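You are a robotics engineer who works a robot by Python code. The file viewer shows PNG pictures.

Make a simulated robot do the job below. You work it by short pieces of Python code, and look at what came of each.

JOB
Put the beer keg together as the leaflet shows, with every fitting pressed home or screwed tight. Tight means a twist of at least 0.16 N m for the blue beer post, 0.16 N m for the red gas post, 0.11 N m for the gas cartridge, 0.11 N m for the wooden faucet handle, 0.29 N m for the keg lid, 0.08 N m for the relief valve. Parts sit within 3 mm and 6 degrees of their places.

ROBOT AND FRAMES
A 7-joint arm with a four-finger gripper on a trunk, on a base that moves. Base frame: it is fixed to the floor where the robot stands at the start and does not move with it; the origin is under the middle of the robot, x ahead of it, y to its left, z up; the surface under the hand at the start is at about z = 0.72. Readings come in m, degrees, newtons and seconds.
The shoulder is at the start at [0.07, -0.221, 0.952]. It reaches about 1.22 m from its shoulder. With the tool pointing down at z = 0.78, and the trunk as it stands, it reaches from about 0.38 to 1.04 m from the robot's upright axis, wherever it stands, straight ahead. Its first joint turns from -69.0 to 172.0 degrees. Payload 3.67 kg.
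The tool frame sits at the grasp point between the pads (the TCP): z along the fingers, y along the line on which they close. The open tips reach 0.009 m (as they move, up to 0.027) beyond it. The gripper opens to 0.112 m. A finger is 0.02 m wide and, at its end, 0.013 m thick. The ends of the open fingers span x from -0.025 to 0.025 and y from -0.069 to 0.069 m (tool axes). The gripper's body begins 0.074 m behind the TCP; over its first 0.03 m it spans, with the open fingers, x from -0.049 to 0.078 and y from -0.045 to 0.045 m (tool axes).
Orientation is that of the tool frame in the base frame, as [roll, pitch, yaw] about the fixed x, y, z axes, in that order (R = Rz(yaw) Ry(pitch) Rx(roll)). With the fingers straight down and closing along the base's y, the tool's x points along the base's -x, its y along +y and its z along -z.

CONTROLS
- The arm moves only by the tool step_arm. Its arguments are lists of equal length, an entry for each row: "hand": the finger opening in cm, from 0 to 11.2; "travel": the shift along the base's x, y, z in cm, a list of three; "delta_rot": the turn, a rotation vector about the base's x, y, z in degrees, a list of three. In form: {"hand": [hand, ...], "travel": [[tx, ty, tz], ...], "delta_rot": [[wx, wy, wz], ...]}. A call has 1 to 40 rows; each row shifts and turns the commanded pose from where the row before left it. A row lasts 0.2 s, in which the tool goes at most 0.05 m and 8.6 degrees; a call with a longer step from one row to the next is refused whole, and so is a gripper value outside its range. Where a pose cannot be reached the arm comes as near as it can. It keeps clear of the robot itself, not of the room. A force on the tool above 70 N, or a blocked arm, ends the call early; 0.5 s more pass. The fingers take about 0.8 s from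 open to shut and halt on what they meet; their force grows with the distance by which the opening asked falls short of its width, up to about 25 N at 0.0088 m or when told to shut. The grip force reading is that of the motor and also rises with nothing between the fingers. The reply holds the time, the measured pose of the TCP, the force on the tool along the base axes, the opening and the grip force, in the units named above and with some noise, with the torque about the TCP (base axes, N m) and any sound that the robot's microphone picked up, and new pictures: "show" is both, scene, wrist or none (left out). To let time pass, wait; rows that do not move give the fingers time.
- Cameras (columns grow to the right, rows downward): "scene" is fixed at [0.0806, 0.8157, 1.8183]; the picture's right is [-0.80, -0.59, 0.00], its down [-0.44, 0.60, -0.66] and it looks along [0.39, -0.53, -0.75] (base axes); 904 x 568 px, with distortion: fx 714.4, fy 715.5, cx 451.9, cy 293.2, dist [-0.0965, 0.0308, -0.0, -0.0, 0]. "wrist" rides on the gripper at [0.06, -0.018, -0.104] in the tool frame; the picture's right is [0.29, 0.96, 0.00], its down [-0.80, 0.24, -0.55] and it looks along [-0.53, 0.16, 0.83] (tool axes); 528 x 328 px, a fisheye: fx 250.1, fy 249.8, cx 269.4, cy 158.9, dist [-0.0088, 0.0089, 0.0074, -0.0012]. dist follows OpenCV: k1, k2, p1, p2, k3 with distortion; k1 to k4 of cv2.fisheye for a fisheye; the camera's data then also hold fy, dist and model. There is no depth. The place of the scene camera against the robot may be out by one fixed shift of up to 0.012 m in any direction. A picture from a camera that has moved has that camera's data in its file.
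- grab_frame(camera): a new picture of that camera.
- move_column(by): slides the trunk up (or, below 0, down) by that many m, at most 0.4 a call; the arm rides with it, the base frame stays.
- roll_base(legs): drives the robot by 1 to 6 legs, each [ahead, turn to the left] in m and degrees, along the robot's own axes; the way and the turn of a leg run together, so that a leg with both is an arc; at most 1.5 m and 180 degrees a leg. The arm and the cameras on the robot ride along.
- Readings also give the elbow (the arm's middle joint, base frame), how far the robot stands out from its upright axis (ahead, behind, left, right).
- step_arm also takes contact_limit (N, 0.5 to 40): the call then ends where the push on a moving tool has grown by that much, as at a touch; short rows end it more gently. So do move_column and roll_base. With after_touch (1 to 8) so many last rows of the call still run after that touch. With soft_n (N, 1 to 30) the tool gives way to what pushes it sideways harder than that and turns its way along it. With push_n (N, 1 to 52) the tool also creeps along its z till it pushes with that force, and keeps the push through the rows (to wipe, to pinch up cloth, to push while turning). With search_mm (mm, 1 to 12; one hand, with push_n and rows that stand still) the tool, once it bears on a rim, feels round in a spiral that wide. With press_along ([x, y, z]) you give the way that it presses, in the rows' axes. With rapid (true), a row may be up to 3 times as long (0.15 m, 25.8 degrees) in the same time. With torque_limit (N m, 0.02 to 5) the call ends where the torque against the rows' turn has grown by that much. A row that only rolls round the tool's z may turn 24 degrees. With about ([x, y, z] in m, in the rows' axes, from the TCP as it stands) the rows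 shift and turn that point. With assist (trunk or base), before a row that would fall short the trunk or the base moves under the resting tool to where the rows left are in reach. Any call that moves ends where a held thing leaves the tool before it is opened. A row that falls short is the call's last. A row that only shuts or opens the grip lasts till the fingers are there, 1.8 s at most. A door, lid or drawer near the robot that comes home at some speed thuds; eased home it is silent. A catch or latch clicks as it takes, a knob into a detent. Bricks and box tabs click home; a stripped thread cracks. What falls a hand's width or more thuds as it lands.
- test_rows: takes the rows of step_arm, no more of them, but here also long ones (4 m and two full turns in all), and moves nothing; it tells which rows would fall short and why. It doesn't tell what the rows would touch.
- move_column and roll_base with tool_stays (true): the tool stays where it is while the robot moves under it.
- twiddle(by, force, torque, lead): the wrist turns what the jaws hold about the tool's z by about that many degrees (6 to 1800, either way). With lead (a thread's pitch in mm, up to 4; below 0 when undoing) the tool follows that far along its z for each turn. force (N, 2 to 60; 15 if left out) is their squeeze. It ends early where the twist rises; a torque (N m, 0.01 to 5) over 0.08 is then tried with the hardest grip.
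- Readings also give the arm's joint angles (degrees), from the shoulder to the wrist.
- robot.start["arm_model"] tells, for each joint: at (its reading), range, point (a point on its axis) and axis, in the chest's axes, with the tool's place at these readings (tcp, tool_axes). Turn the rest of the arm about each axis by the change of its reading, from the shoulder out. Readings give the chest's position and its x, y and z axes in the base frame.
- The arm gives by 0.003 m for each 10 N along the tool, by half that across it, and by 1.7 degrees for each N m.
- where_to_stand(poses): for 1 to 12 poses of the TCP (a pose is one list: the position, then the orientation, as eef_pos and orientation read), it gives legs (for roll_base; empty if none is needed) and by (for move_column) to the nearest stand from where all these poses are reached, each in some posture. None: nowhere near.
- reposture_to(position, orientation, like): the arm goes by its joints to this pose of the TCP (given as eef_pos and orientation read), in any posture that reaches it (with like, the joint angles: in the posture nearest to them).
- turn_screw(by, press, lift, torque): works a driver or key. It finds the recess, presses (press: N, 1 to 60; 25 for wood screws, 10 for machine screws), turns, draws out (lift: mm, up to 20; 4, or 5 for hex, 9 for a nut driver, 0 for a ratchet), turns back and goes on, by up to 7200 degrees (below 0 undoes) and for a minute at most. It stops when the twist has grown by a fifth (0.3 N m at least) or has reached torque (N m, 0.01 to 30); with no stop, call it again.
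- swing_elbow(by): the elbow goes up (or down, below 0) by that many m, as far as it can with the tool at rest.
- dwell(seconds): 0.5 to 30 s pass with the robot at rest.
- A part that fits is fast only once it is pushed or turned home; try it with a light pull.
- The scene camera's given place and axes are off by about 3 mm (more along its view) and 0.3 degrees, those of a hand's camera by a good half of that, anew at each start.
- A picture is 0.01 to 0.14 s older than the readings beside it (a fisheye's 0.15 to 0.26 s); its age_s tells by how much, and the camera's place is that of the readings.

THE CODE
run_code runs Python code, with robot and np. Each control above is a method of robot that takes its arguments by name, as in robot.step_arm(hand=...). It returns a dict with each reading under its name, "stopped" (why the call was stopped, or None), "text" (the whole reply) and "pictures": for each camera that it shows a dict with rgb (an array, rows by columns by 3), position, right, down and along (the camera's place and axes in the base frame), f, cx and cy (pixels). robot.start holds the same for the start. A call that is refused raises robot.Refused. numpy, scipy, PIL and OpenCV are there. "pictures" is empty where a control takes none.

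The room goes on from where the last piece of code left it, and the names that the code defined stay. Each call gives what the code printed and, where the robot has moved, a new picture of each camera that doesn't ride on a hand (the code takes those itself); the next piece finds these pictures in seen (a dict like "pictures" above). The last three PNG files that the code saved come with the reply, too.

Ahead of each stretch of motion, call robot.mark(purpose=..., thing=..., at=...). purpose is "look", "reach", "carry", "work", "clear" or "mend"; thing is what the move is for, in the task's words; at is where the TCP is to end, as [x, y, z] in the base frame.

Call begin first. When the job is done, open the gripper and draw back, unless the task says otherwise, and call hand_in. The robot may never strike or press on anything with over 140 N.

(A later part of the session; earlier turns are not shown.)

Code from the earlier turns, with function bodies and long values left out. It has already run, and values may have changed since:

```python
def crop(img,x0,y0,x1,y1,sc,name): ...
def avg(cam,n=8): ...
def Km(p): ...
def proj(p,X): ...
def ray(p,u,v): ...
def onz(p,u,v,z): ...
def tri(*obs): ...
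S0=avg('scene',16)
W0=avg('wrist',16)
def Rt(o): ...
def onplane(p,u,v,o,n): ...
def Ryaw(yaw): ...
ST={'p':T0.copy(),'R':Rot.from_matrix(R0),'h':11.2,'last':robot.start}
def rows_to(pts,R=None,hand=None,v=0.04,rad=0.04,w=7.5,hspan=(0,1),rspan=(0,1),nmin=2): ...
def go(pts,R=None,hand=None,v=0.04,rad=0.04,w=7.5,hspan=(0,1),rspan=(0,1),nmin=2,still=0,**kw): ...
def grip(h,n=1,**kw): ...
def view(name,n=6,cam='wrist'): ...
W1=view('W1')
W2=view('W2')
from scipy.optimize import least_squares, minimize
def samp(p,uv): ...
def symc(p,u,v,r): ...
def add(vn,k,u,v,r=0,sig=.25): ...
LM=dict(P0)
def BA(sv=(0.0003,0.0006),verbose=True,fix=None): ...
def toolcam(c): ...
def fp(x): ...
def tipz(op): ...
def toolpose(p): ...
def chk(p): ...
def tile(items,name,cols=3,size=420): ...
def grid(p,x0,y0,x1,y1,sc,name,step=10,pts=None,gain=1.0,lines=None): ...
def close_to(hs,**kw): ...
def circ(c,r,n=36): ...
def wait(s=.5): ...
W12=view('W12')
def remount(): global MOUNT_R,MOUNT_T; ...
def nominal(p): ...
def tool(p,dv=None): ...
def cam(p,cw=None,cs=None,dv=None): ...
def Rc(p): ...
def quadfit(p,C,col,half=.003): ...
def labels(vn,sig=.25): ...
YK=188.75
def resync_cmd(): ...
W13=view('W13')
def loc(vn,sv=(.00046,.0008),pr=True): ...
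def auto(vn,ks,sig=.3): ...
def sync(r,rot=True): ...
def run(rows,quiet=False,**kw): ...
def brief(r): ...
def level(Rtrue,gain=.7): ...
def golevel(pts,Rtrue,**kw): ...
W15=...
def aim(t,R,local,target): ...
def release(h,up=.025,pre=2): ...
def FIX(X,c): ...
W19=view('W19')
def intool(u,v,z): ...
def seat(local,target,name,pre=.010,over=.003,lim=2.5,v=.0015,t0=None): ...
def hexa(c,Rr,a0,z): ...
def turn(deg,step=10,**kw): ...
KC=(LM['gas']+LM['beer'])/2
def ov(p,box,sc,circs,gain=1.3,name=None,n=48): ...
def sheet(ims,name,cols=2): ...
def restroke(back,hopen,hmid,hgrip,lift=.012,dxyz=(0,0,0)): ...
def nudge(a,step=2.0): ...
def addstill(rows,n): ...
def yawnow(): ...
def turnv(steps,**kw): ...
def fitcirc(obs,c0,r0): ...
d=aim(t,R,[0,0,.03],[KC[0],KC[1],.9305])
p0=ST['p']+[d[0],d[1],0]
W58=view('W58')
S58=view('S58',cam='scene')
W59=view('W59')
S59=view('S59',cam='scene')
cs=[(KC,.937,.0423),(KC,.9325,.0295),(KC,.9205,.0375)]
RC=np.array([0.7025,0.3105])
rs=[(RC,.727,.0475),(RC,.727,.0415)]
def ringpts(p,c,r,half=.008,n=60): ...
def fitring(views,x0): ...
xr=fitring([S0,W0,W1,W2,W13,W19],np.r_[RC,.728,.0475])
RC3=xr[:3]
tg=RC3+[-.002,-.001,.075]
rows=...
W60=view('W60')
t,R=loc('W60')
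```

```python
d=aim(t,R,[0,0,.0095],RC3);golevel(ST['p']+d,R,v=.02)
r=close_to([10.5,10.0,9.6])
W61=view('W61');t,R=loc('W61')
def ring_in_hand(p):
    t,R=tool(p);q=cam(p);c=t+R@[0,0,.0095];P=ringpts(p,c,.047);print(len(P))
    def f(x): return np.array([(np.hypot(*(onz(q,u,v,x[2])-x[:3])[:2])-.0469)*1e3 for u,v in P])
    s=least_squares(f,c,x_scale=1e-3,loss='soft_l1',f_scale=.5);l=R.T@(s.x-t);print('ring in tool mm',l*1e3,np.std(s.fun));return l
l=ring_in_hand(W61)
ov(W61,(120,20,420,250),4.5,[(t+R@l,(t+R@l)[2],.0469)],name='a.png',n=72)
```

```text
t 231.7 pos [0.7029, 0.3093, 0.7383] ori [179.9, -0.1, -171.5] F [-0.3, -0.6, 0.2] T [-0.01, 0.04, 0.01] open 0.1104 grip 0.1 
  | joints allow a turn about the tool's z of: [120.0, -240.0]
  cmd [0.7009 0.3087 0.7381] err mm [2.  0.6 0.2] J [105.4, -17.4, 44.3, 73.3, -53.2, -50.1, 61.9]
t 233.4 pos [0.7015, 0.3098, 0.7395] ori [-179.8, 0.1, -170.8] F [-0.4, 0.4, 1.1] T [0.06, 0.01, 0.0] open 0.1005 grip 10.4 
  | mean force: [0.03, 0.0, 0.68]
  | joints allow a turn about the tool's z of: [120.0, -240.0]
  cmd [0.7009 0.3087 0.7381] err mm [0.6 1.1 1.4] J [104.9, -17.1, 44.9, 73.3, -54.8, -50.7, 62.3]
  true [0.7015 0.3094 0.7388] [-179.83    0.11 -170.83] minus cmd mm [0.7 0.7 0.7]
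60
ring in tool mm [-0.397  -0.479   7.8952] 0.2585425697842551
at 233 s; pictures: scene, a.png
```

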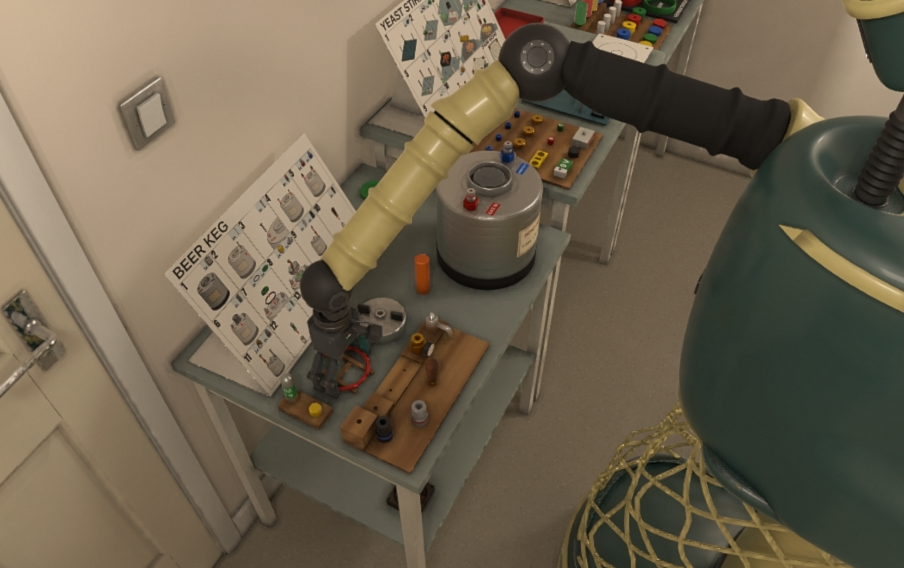

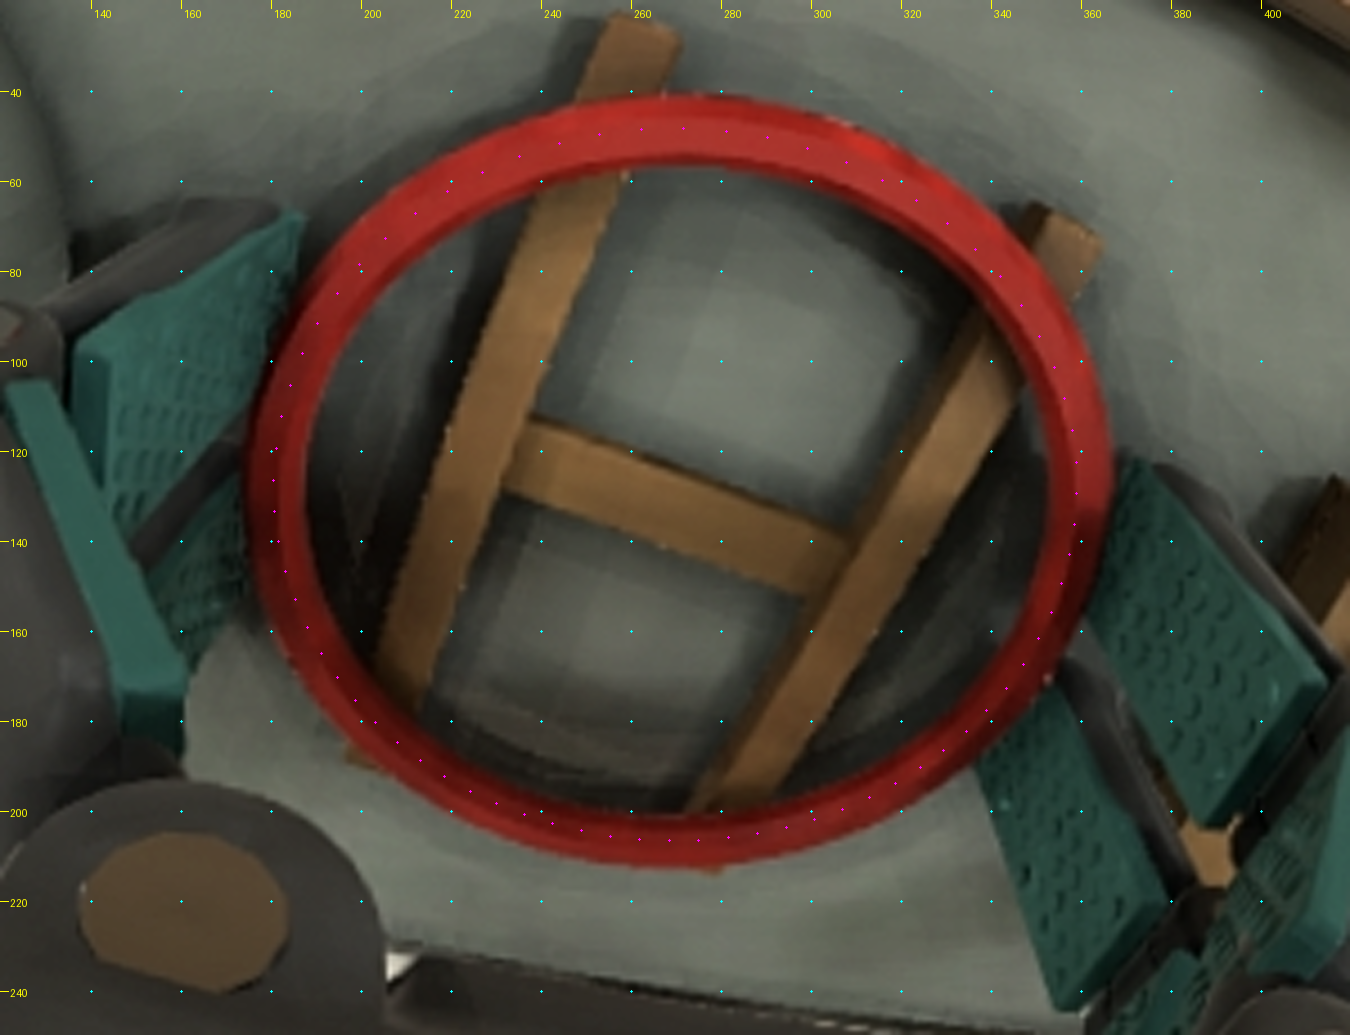

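```python
robot.mark(purpose='carry',thing='red O-ring',at=[KC[0],KC[1],0.934])
p0=ST['p'].copy();tg=np.array([KC[0]-.0015,KC[1]-.0005,0.98])
rows=rows_to([p0+[0,0,.10],[0.68,0.13,1.015],tg+[0,0,.035],tg],R=Ryaw(238.75),v=.04,rad=[.05,.08,.025],rspan=(.15,.9))
run(addstill(rows,2))
W62=view('W62');print(labels('W62'));t,R=loc('W62');l=ring_in_hand(W62)
ov(W62,(120,0,420,250),4.5,[(t+R@l,(t+R@l)[2],.0469),(KC,.937,.0423)],name='a.png',n=72)
```

```text
t 237.6 pos [0.6641, -0.1043, 0.9819] ori [-179.9, -0.4, -121.3] F [1.1, 1.0, -0.4] T [0.02, 0.05, -0.02] open 0.1005 grip 10.7 
  | mean force: [0.12, 0.54, -0.22]
  | joints allow a turn about the tool's z of: [230.0, -180.0]
  cmd [ 0.6616 -0.1047  0.98  ] err mm [2.5 0.4 1.9] J [128.0, 32.6, 49.1, 113.8, -65.7, -63.4, 5.0]
1
loc W62 1 dv [-0.13 -0.94 -0.44] rms px 0.19
  true [ 0.6639 -0.1049  0.9816] [-179.96   -0.3  -121.24] minus cmd mm [ 2.3 -0.2  1.6]
54
ring in tool mm [-0.358  -0.3836  7.5984] 0.3610184272702535
at 238 s; pictures: scene, a.png
```

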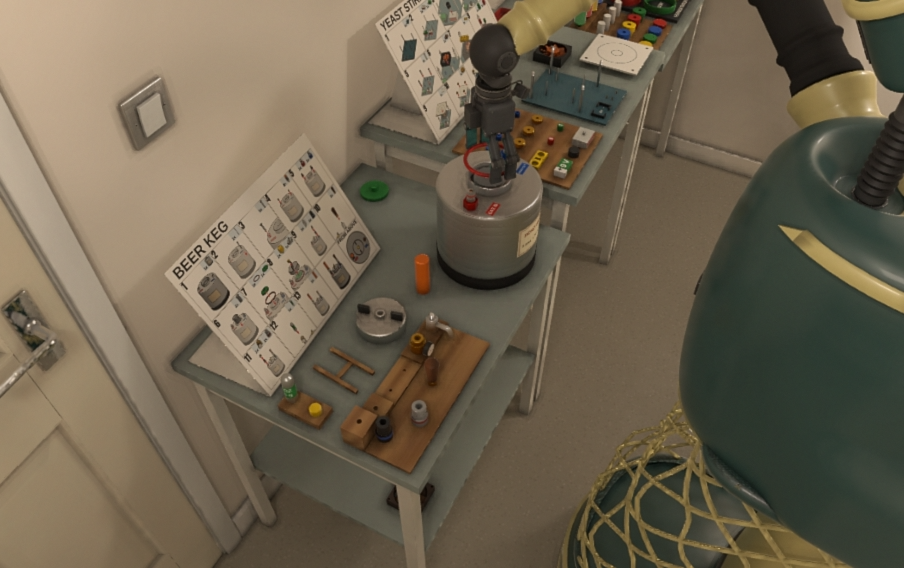

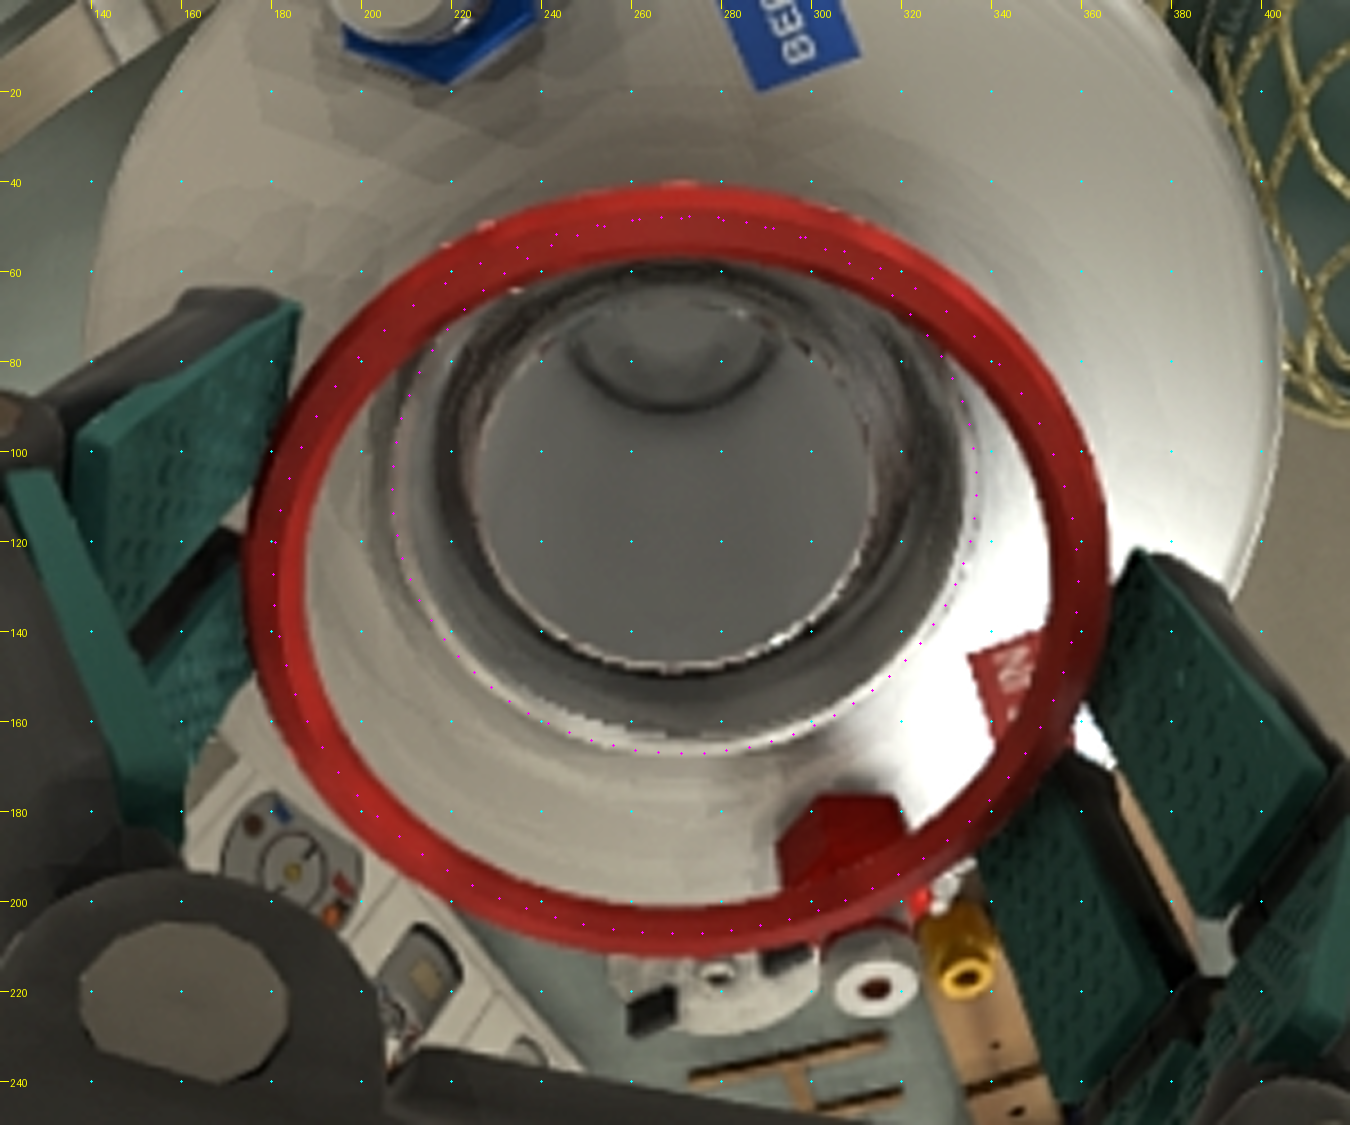

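```python
LM['redtop']=LM['gas']*[1,1,0]+[0,0,.9578]
add('W62','redtop',314.3,219.3,r=4);add('W62','B1',310.7,12.3,sig=.4);add('W62','B2',287.8,20.0,sig=.4);t,R=loc('W62')
d=aim(t,R,l,[KC[0],KC[1],.945]);golevel(ST['p']+d,R,v=.012,still=2)
W63=view('W63');labels('W63');auto('W63',dict(redtop=.005));t,R=loc('W63')
print('offset',aim(t,R,l,[KC[0],KC[1],.945])*1e3)
ov(W63,(120,0,420,280),4.5,[(KC,.937,.0423)],name='a.png',n=72)
```

```text
loc W62 4 dv [-0.13 -1.1  -0.69] rms px 0.35
  true [ 0.6639 -0.1051  0.9813] [-179.95   -0.29 -121.22] minus cmd mm [ 2.3 -0.4  1.3]
t 238.8 pos [0.6628, -0.1038, 0.951] ori [-179.8, 0.2, -121.0] F [0.4, -0.1, 0.2] T [0.01, -0.01, 0.02] open 0.1005 grip 10.8 
  | mean force: [0.1, 0.51, -0.31]
  | joints allow a turn about the tool's z of: [230.0, -180.0]
  cmd [ 0.6604 -0.1039  0.9513] err mm [ 2.4  0.1 -0.3] J [125.9, 32.4, 48.2, 114.5, -68.6, -60.8, 6.6]
no redtop [318.0824 250.0894] [302.1413 255.9983]
  true [ 0.6629 -0.1043  0.9515] [-179.77    0.22 -121.12] minus cmd mm [ 2.6 -0.3  0.3]
offset [-0.3463 -0.0735  1.0884]
at 239 s; pictures: scene, a.png
```

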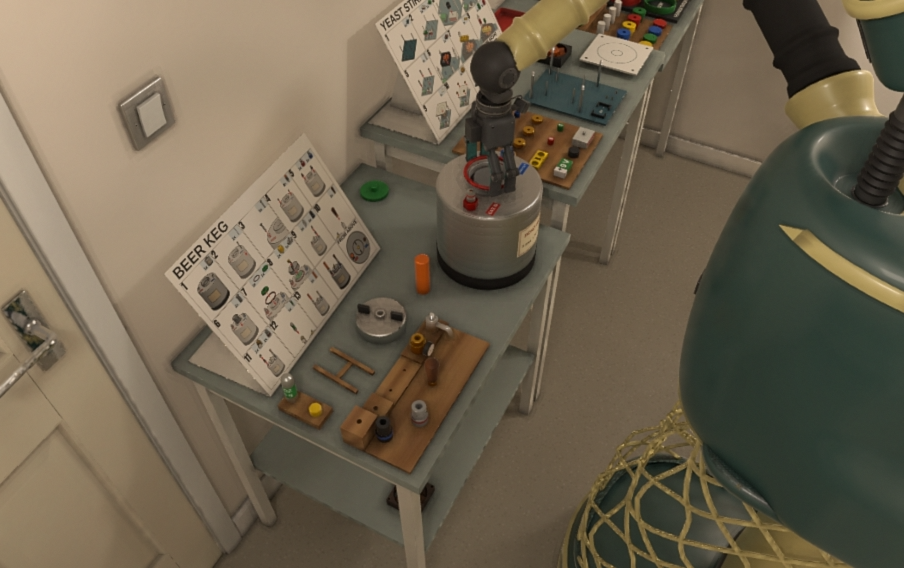

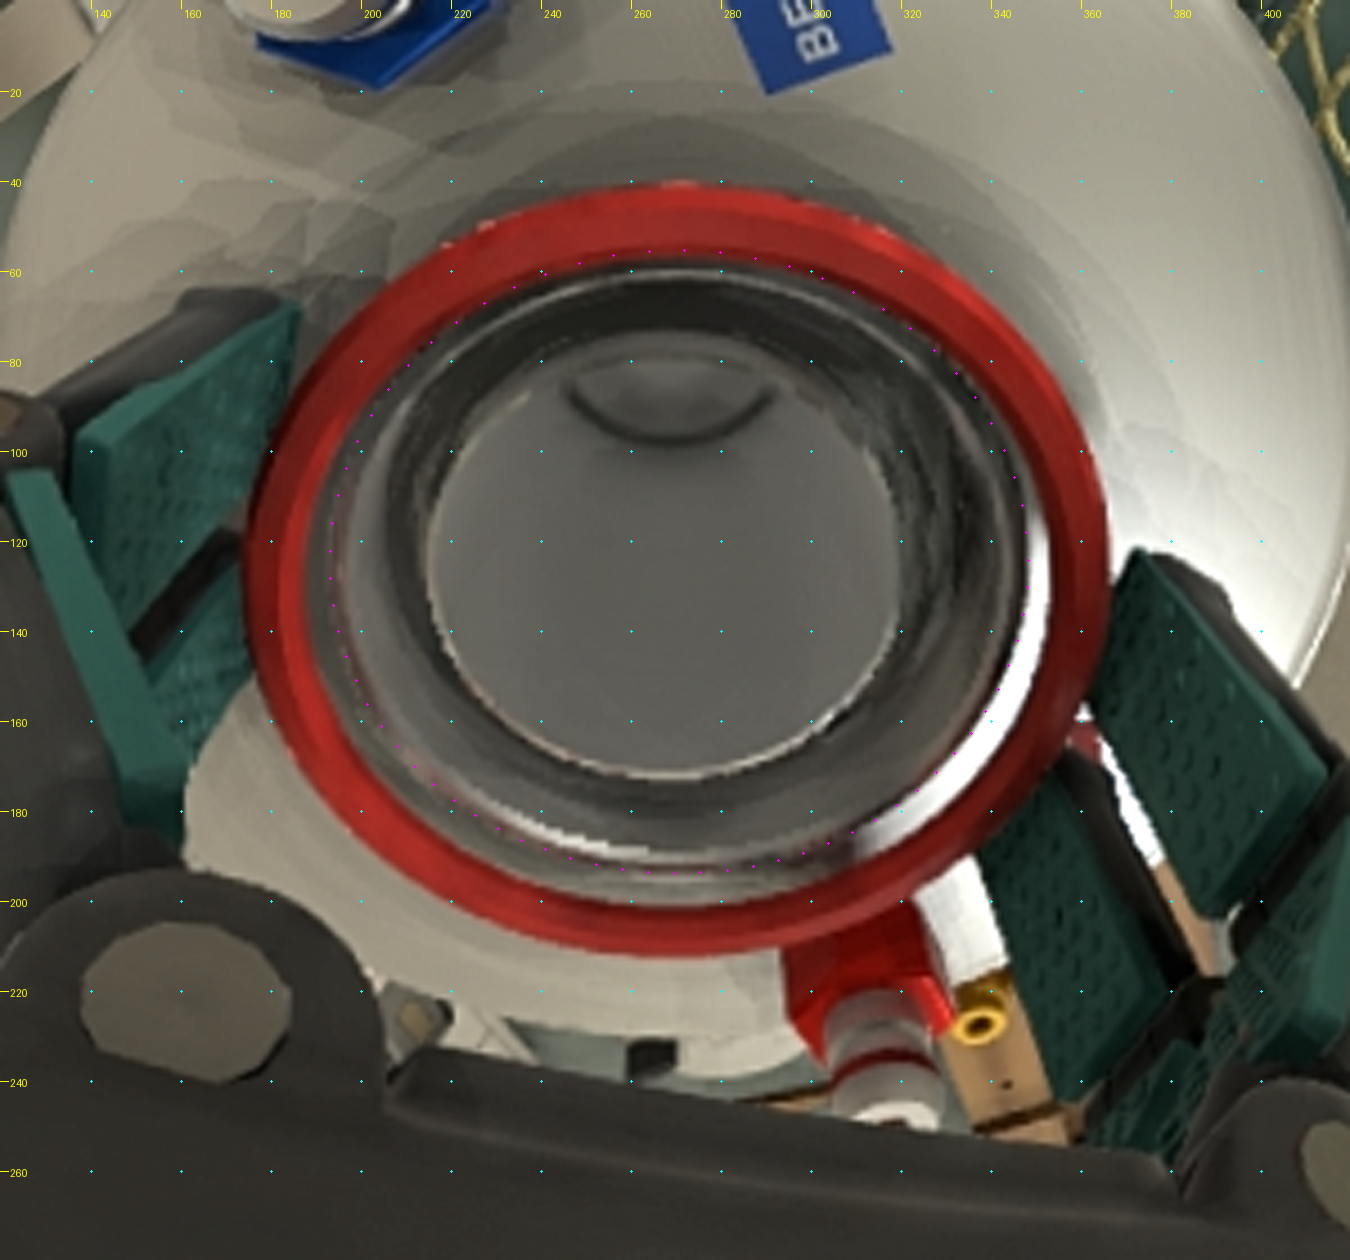

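```python
r=go(ST['p']+[-.0002,0,-.020],v=.002,contact_limit=3)
W64=view('W64');t,R=loc('W64');l2=ring_in_hand(W64);print('ring z',(t+R@l2)[2])
ov(W64,(120,0,420,280),4,[(KC,.937,.0423)],name='a.png',n=72)
```

```text
t 241.8 pos [0.6616, -0.1042, 0.9349] ori [-179.9, 0.3, -121.2] F [0.8, 0.5, 1.0] T [0.02, 0.09, 0.0] open 0.1005 grip 11.3 STOP
  | joints allow a turn about the tool's z of: [230.0, -180.0]
  | stopped in row 12: the force on the tool changed by as much as was asked; the commanded pose now lies on the row's line, as far along as the tool got
  cmd [ 0.6602 -0.1039  0.9349] err mm [ 1.4 -0.3 -0. ] J [125.0, 31.9, 47.2, 114.6, -69.5, -59.4, 7.0]
  true [ 0.6616 -0.1049  0.935 ] [-179.92    0.21 -121.19] minus cmd mm [ 1.4 -1.   0.1]
26
ring in tool mm [ 0.0469 -0.1273  5.3034] 0.1544892402881399
ring z 0.9297270430335466
at 242 s; pictures: scene, a.png
```

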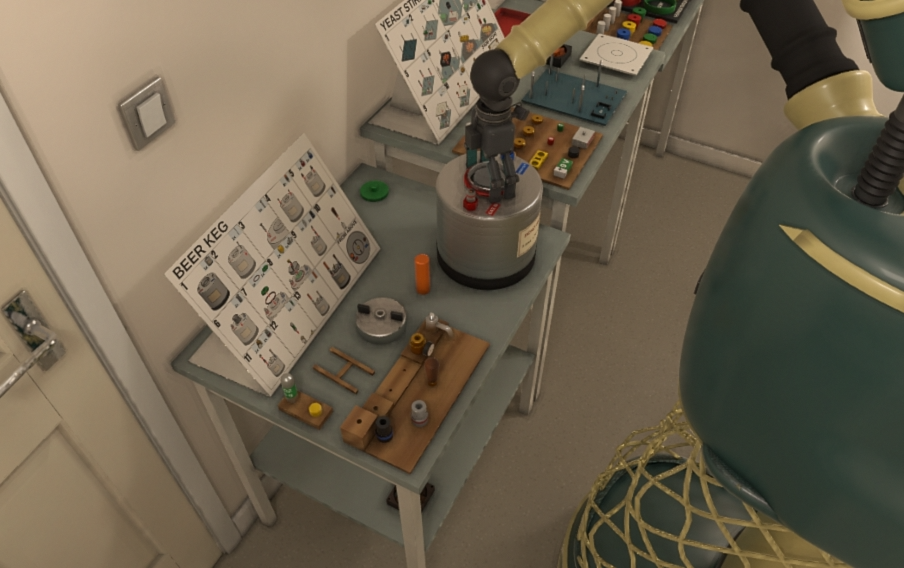

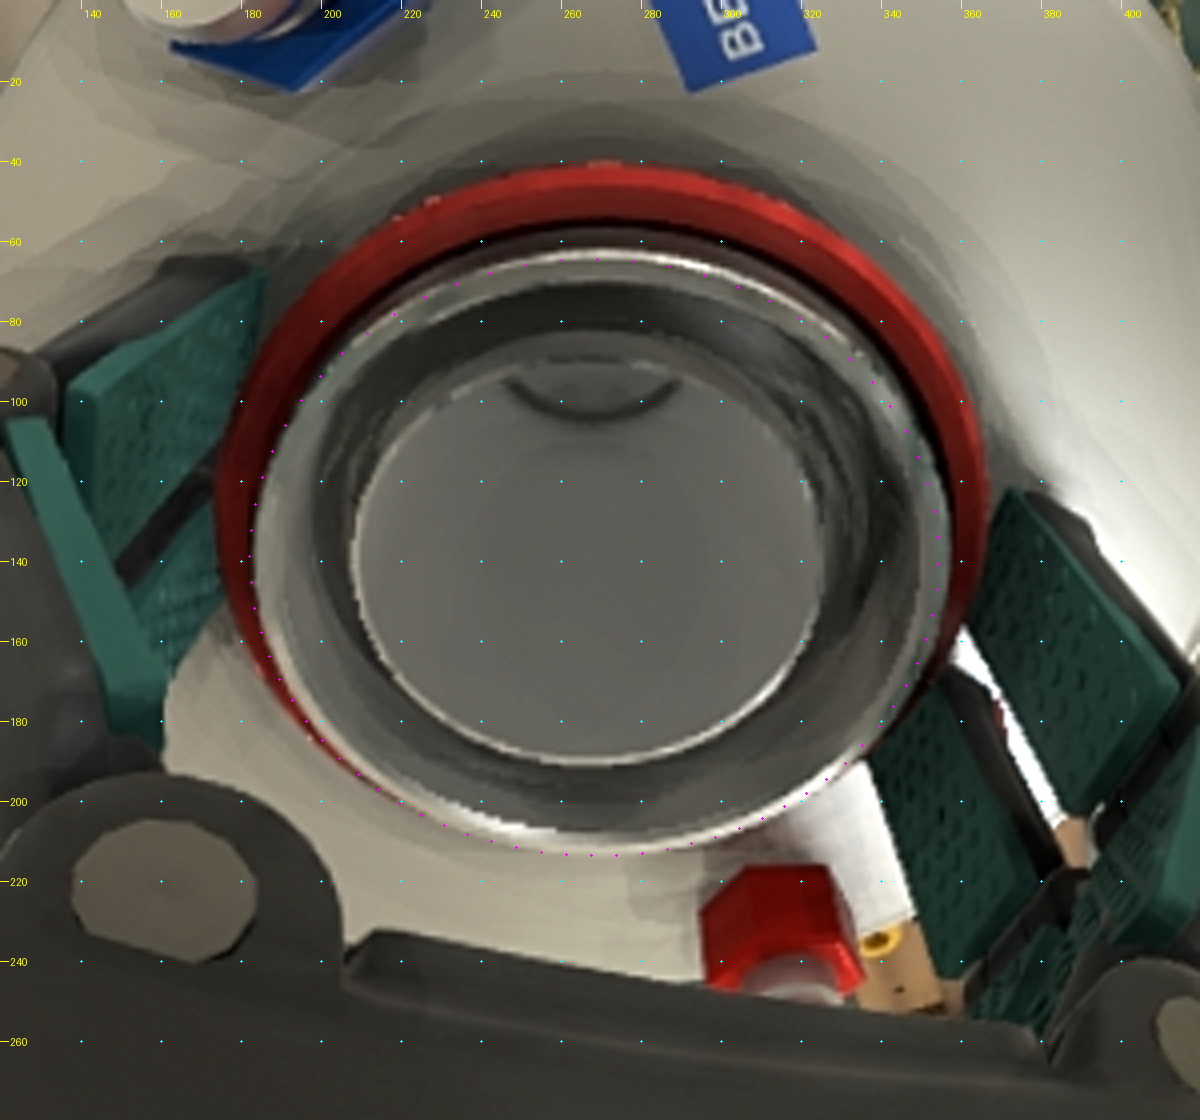

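```python
robot.mark(purpose='clear',thing='red O-ring',at=list(ST['p']+[0,0,.055]))
release(11.0,up=.055,pre=2)
W65=view('W65');S65=view('S65',cam='scene');labels('W65');auto('W65',dict(redtop=.005));t,R=loc('W65')
X,r_=tri((cam(S0),373.8,185.6),(cam(W0),176.6,172.8),(cam(W12),259.3,217.5));print(X,r_)
GC=X.copy();cs=[(GC,GC[2],.006),(GC,GC[2]-.010,.031)]
sheet([ov(W65,(180,10,360,190),3.8,[(KC,.922,.0504)],n=72),ov(S65,(455,140,525,205),10,[(KC,.922,.0504)])],'a.png')
sheet([ov(S0,(354,173,394,208),16,cs,n=24),ov(W12,(238,198,280,233),16,cs,n=24),ov(W0,(160,152,196,186),16,cs,n=24),ov(W15,(142,162,184,200),15,cs,n=24)],'b.png')
```

```text
t 243.8 pos [0.6632, -0.1041, 0.99] ori [180.0, 0.3, -121.2] F [0.2, 0.2, 0.0] T [-0.02, -0.01, 0.0] open 0.1099 grip 0.1 
  | joints allow a turn about the tool's z of: [230.0, -180.0]
  cmd [ 0.6602 -0.1039  0.9905] err mm [ 3.  -0.2 -0.5] J [128.7, 32.9, 49.3, 114.1, -65.2, -63.4, 4.8]
loc W65 5 dv [-1.18 -0.46 -0.33] rms px 0.22
  true [ 0.6614 -0.1045  0.9899] [-179.97    0.21 -121.16] minus cmd mm [ 1.2 -0.6 -0.6]
[ 0.9883 -0.1165  0.7363] [array([0.3, 0.6]), array([ 0.4, -0.9]), array([-0.7,  1.8])]
at 244 s; pictures: scene, a.png, b.png
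```

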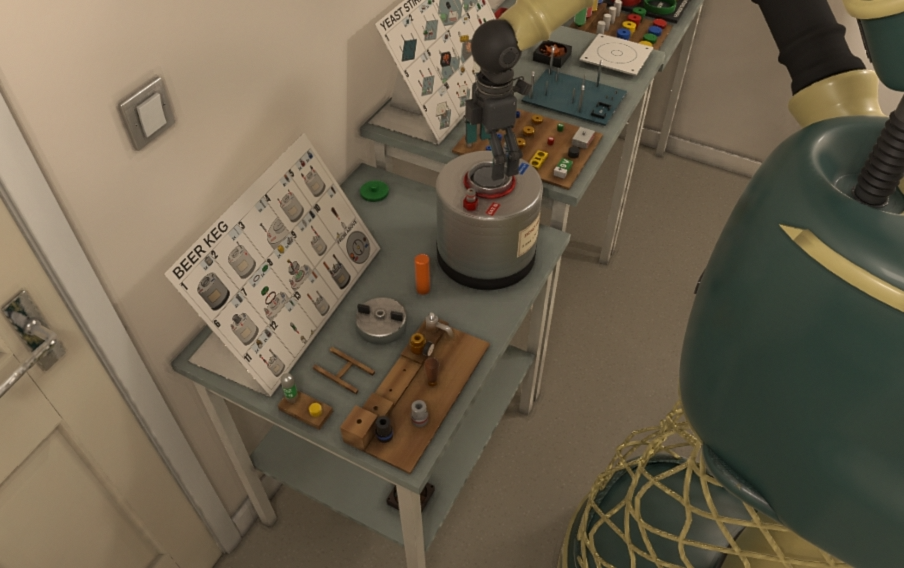

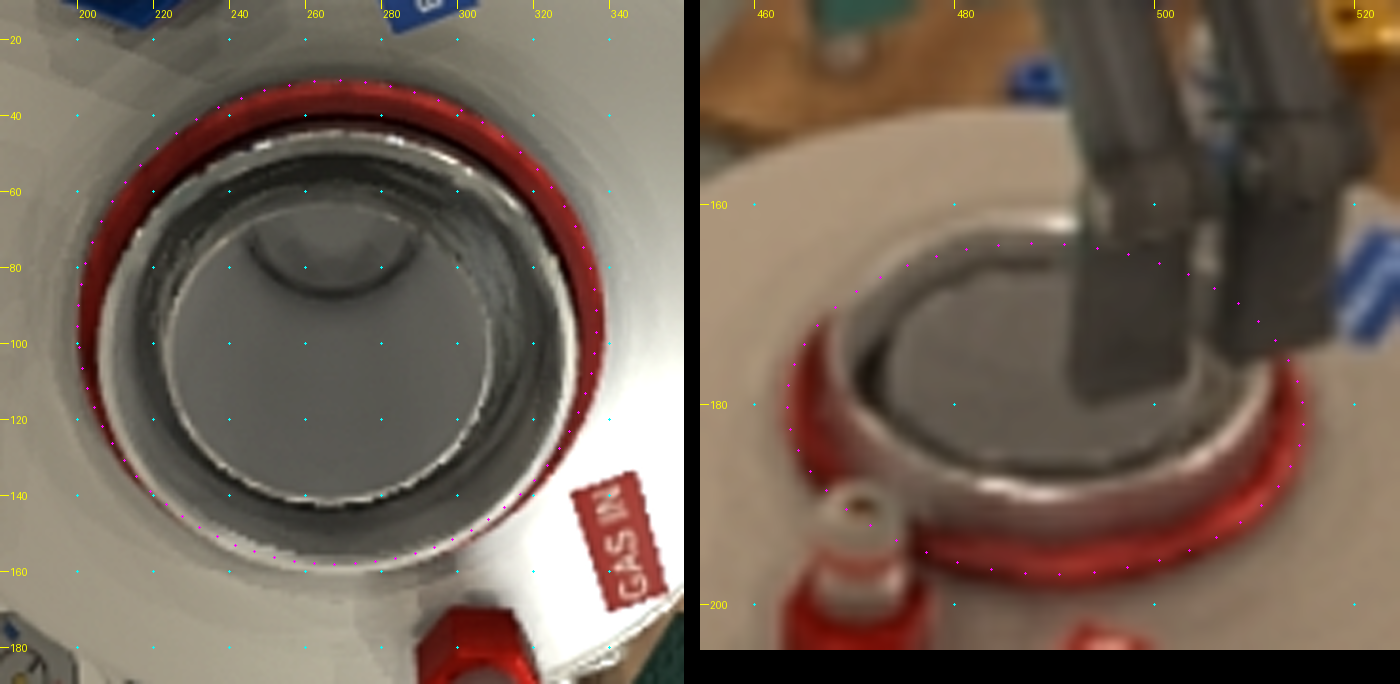

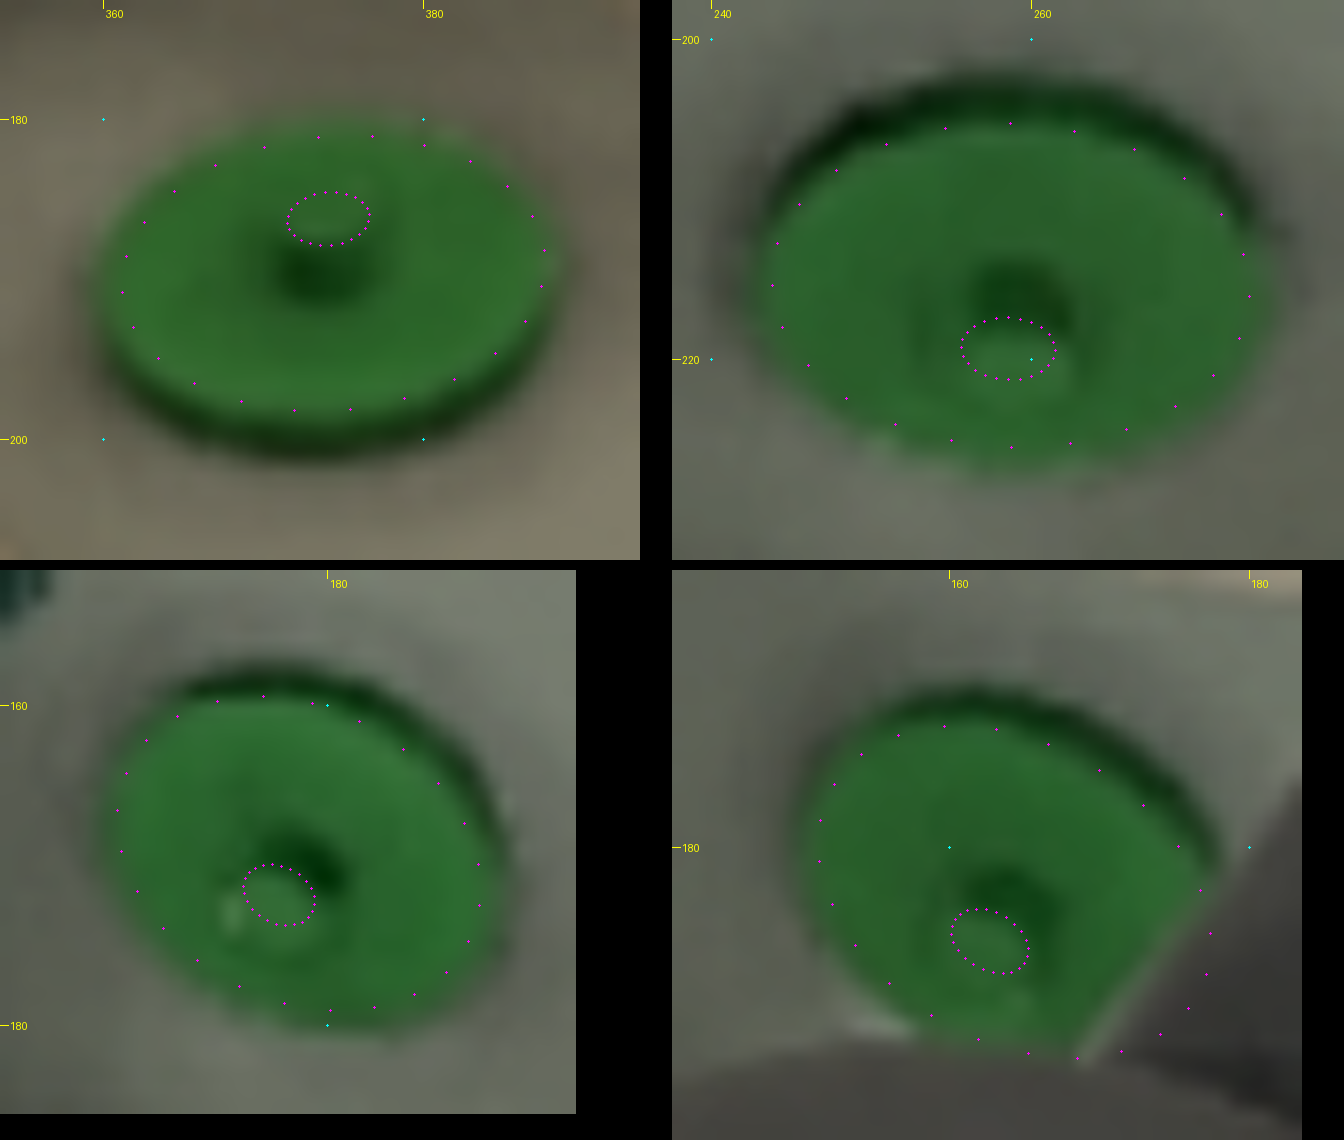

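```python
def ridge(p,c,r,half=.003,n=72,sign=1):
    q=cam(p);out=[]
    for a in np.linspace(0,2*np.pi,n,endpoint=False):
        s=np.linspace(-half,half,41);X=c+np.outer(r+s,[np.cos(a),np.sin(a),0]);uv=proj(q,X)
        if uv.min()<1 or uv[:,0].max()>526 or uv[:,1].max()>326: continue
        y=sign*samp(p,uv).mean(1);k=np.argmax(y)
        if 3<k<37 and y[k]-max(y[max(0,k-8)],y[min(40,k+8)])>6: out.append(uv[k])
    return np.array(out)
def fitc(p,P,c,r,fixr=False):
    q=cam(p);X=np.array([onz(q,u,v,c[2]) for u,v in P])[:,:2]
    s=least_squares(lambda x:(np.hypot(*(X-x[:2]).T)-(r if fixr else x[2]))*1e3,np.r_[c[:2],r],loss='cauchy',f_scale=.3,x_scale=1e-3);return s.x,len(P),np.median(abs(s.fun))
for p in (W59,W65): print(fitc(p,ridge(p,np.r_[KC[:2],.932],.029),np.r_[KC[:2],.932],.029),KC)
GC=np.array([0.9885,-0.1165,0.738])
robot.mark(purpose='reach',thing='green filter cap',at=list(GC+[0,0,.016]))
tg=GC+[-.002,-.001,.065]
rows=rows_to([ST['p']+[0.01,0,.025],[0.90,-0.113,1.0],tg+[0,0,.07],tg],R=Ryaw(YK),hand=2.6,v=.045,rad=[.015,.08,.05],w=8,hspan=(.1,.7))
print(robot.test_rows(**rows)['text'])
run(addstill(rows,2))
W66=view('W66');t,R=loc('W66');print(ST['last']['elbow'])
ov(W66,(190,20,350,170),7,[(GC,GC[2],.007),(GC,.726,.0335)],name='a.png',n=48,gain=1.6)
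```

```text
(array([ 0.6643, -0.1044,  0.029 ]), 52, np.float64(0.12861650497025465)) [ 0.6631 -0.1042  0.9317]
(array([ 0.6646, -0.105 ,  0.0292]), 62, np.float64(0.09253182959406345)) [ 0.6631 -0.1042  0.9317]
every row is in reach
t 247.2 pos [0.9885, -0.1168, 0.8024] ori [-179.9, 0.0, -171.2] F [-1.1, 0.1, -0.6] T [-0.02, 0.0, 0.0] open 0.0264 grip 0.1 
  | mean force: [0.41, 0.21, -0.47]
  | joints allow a turn about the tool's z of: [180.0, -190.0]
  cmd [ 0.9865 -0.1175  0.803 ] err mm [ 2.   0.7 -0.6] J [100.0, 11.2, 44.7, 51.7, -52.4, -64.9, 19.0]
  true [ 0.9886 -0.1175  0.8031] [-179.99   -0.01 -171.27] minus cmd mm [ 2.1 -0.   0.1]
[0.5823, -0.298, 1.2076]
at 247 s; pictures: scene, a.png
```

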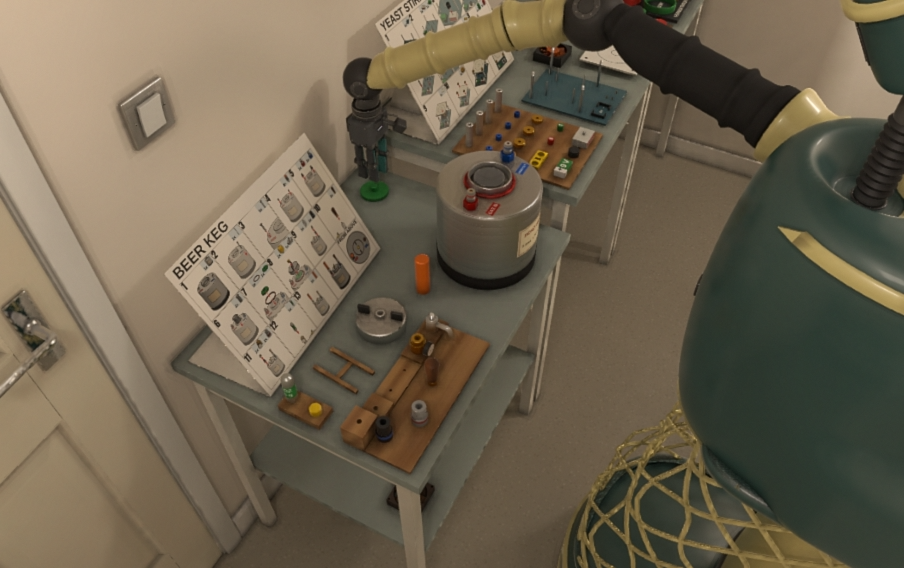

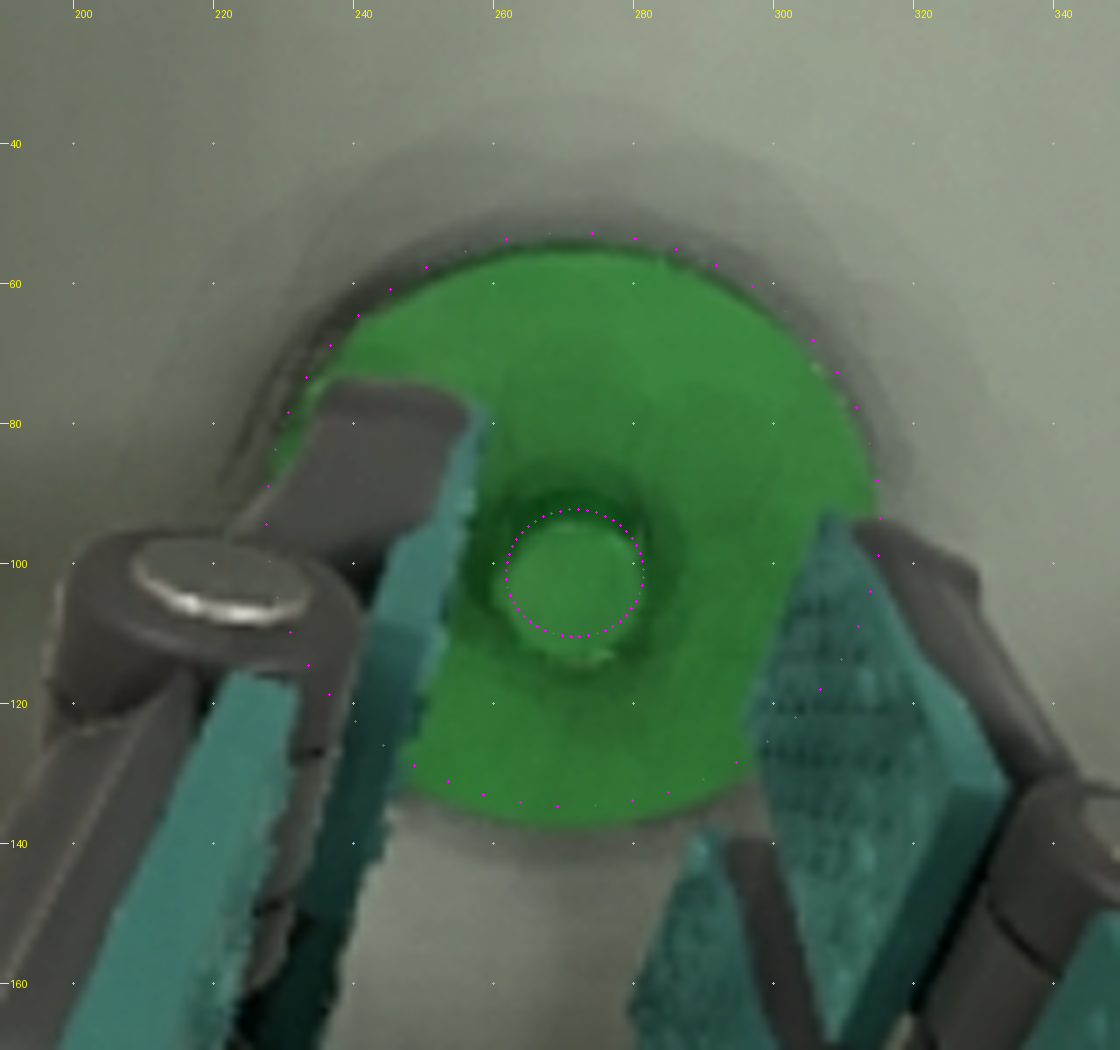

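```python
q=cam(W66);X=onz(q,*(proj(q,GC)[0]+[-.5,2.8]),GC[2]);print(X)
d=aim(t,R,[0,0,.022],X);go(ST['p']+d,hand=2.2,v=.015,quiet=True)
r=go(ST['p']+[0,0,-.009],v=.002,contact_limit=2.5)
W67=view('W67');t,R=loc('W67')
r=close_to([1.6,1.1,0.6])
W68=view('W68')
ct=t+R@[0,0,.0275]
sheet([ov(W67,(190,40,350,200),4.5,[(ct,ct[2]+.012,.0075),(ct,ct[2],.0335)],n=48,gain=1.8),ov(W68,(190,40,350,200),4.5,[(ct,ct[2],.0335)],n=48,gain=1.8)],'a.png')
```

```text
[ 0.9906 -0.1159  0.738 ]
t 250.0 pos [0.9911, -0.1163, 0.7565] ori [-180.0, -0.1, -171.2] F [-0.3, -0.1, 1.0] T [-0.01, 0.01, -0.04] open 0.0227 grip 0.0 STOP
  | joints allow a turn about the tool's z of: [180.0, -190.0]
  | stopped in row 4: the force on the tool changed by as much as was asked; the commanded pose now lies on the row's line, as far along as the tool got
  cmd [ 0.9886 -0.1159  0.7565] err mm [ 2.5 -0.4  0. ] J [95.4, 10.2, 45.5, 48.2, -53.8, -63.4, 18.2]
  true [ 0.9907 -0.1156  0.757 ] [ 179.96   -0.09 -171.21] minus cmd mm [2.2 0.3 0.5]
t 251.2 pos [0.9911, -0.1164, 0.7568] ori [-180.0, -0.1, -171.2] F [0.1, -0.1, -0.6] T [0.0, 0.0, 0.01] open 0.0124 grip 13.0 
  | mean force: [0.06, 0.29, 0.47]
  | joints allow a turn about the tool's z of: [180.0, -190.0]
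  cmd [ 0.9886 -0.1159  0.7565] err mm [ 2.5 -0.5  0.3] J [95.5, 10.2, 45.5, 48.2, -53.8, -63.4, 18.2]
at 251 s; pictures: scene, a.png
```

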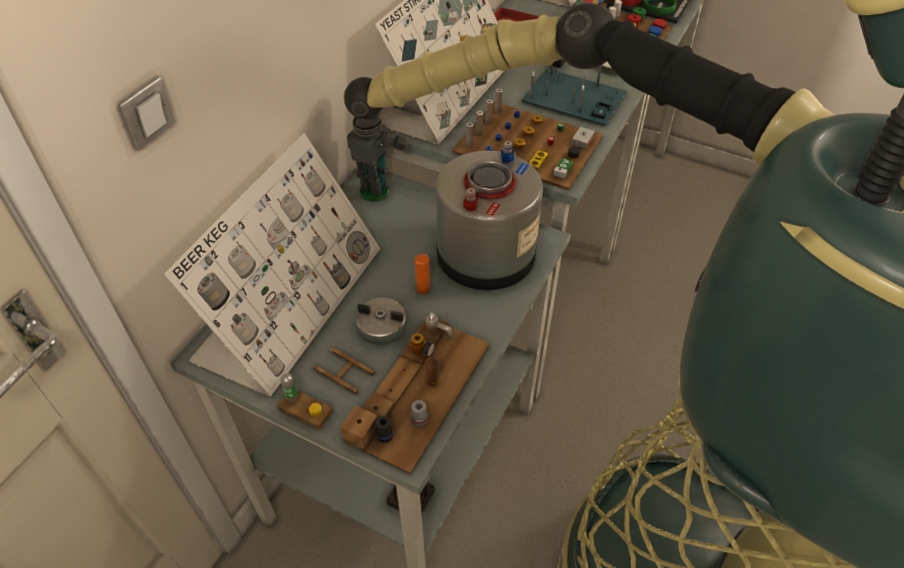

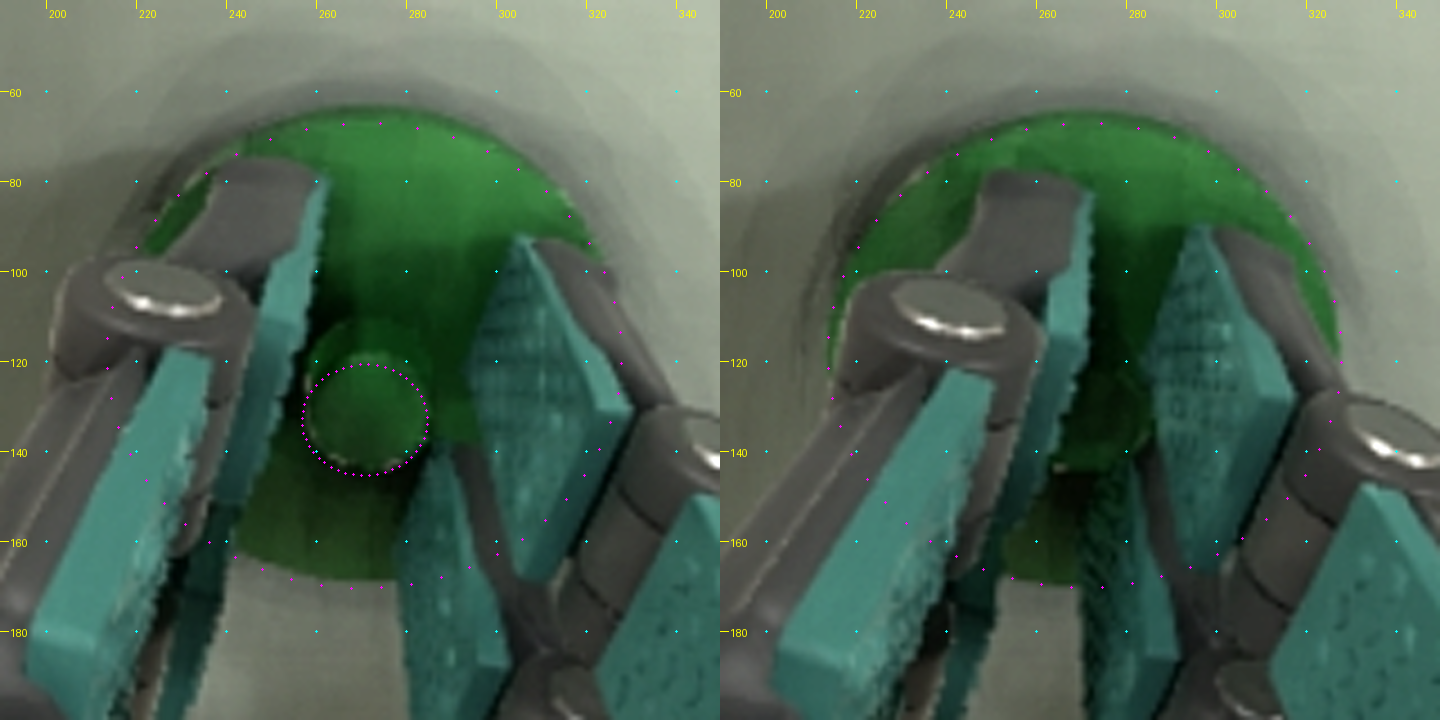

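```python
BK=np.array([0.6645,-0.1047,.932])
robot.mark(purpose='carry',thing='green filter cap',at=[BK[0],BK[1],0.963])
p0=ST['p'].copy();tg=np.array([BK[0]-.002,BK[1]-.0003,0.985])
rows=rows_to([p0+[0,0,.10],[0.85,-0.11,1.02],tg+[0,0,.035],tg],v=.042,rad=[.05,.08,.025])
run(addstill(rows,2))
W69=view('W69');print(labels('W69'));auto('W69',dict(redtop=.005));t,R=loc('W69')
ct=t+R@[0,0,.0287]
ov(W69,(120,0,420,220),4.5,[(ct,ct[2],.0335),(KC,.937,.0423),(BK,.932,.029)],name='a.png',n=72,gain=1.5)
```

```text
t 255.0 pos [0.6629, -0.1043, 0.9852] ori [-180.0, 0.2, -171.1] F [0.0, -0.2, 0.1] T [0.01, 0.0, 0.0] open 0.0121 grip 13.4 
  | mean force: [-0.25, 0.17, -0.39]
  | joints allow a turn about the tool's z of: [180.0, -230.0]
  cmd [ 0.6625 -0.105   0.985 ] err mm [0.4 0.7 0.2] J [134.1, 27.5, 40.5, 114.0, -59.2, -55.8, 50.8]
8
no redtop [386.1603 157.3191] [388.8308 157.1468]
loc W69 8 dv [ 1.1  -1.35  0.17] rms px 0.09
  true [ 0.6645 -0.1055  0.9857] [ 179.97    0.2  -171.16] minus cmd mm [ 2.  -0.5  0.7]
at 255 s; pictures: scene, a.png
```

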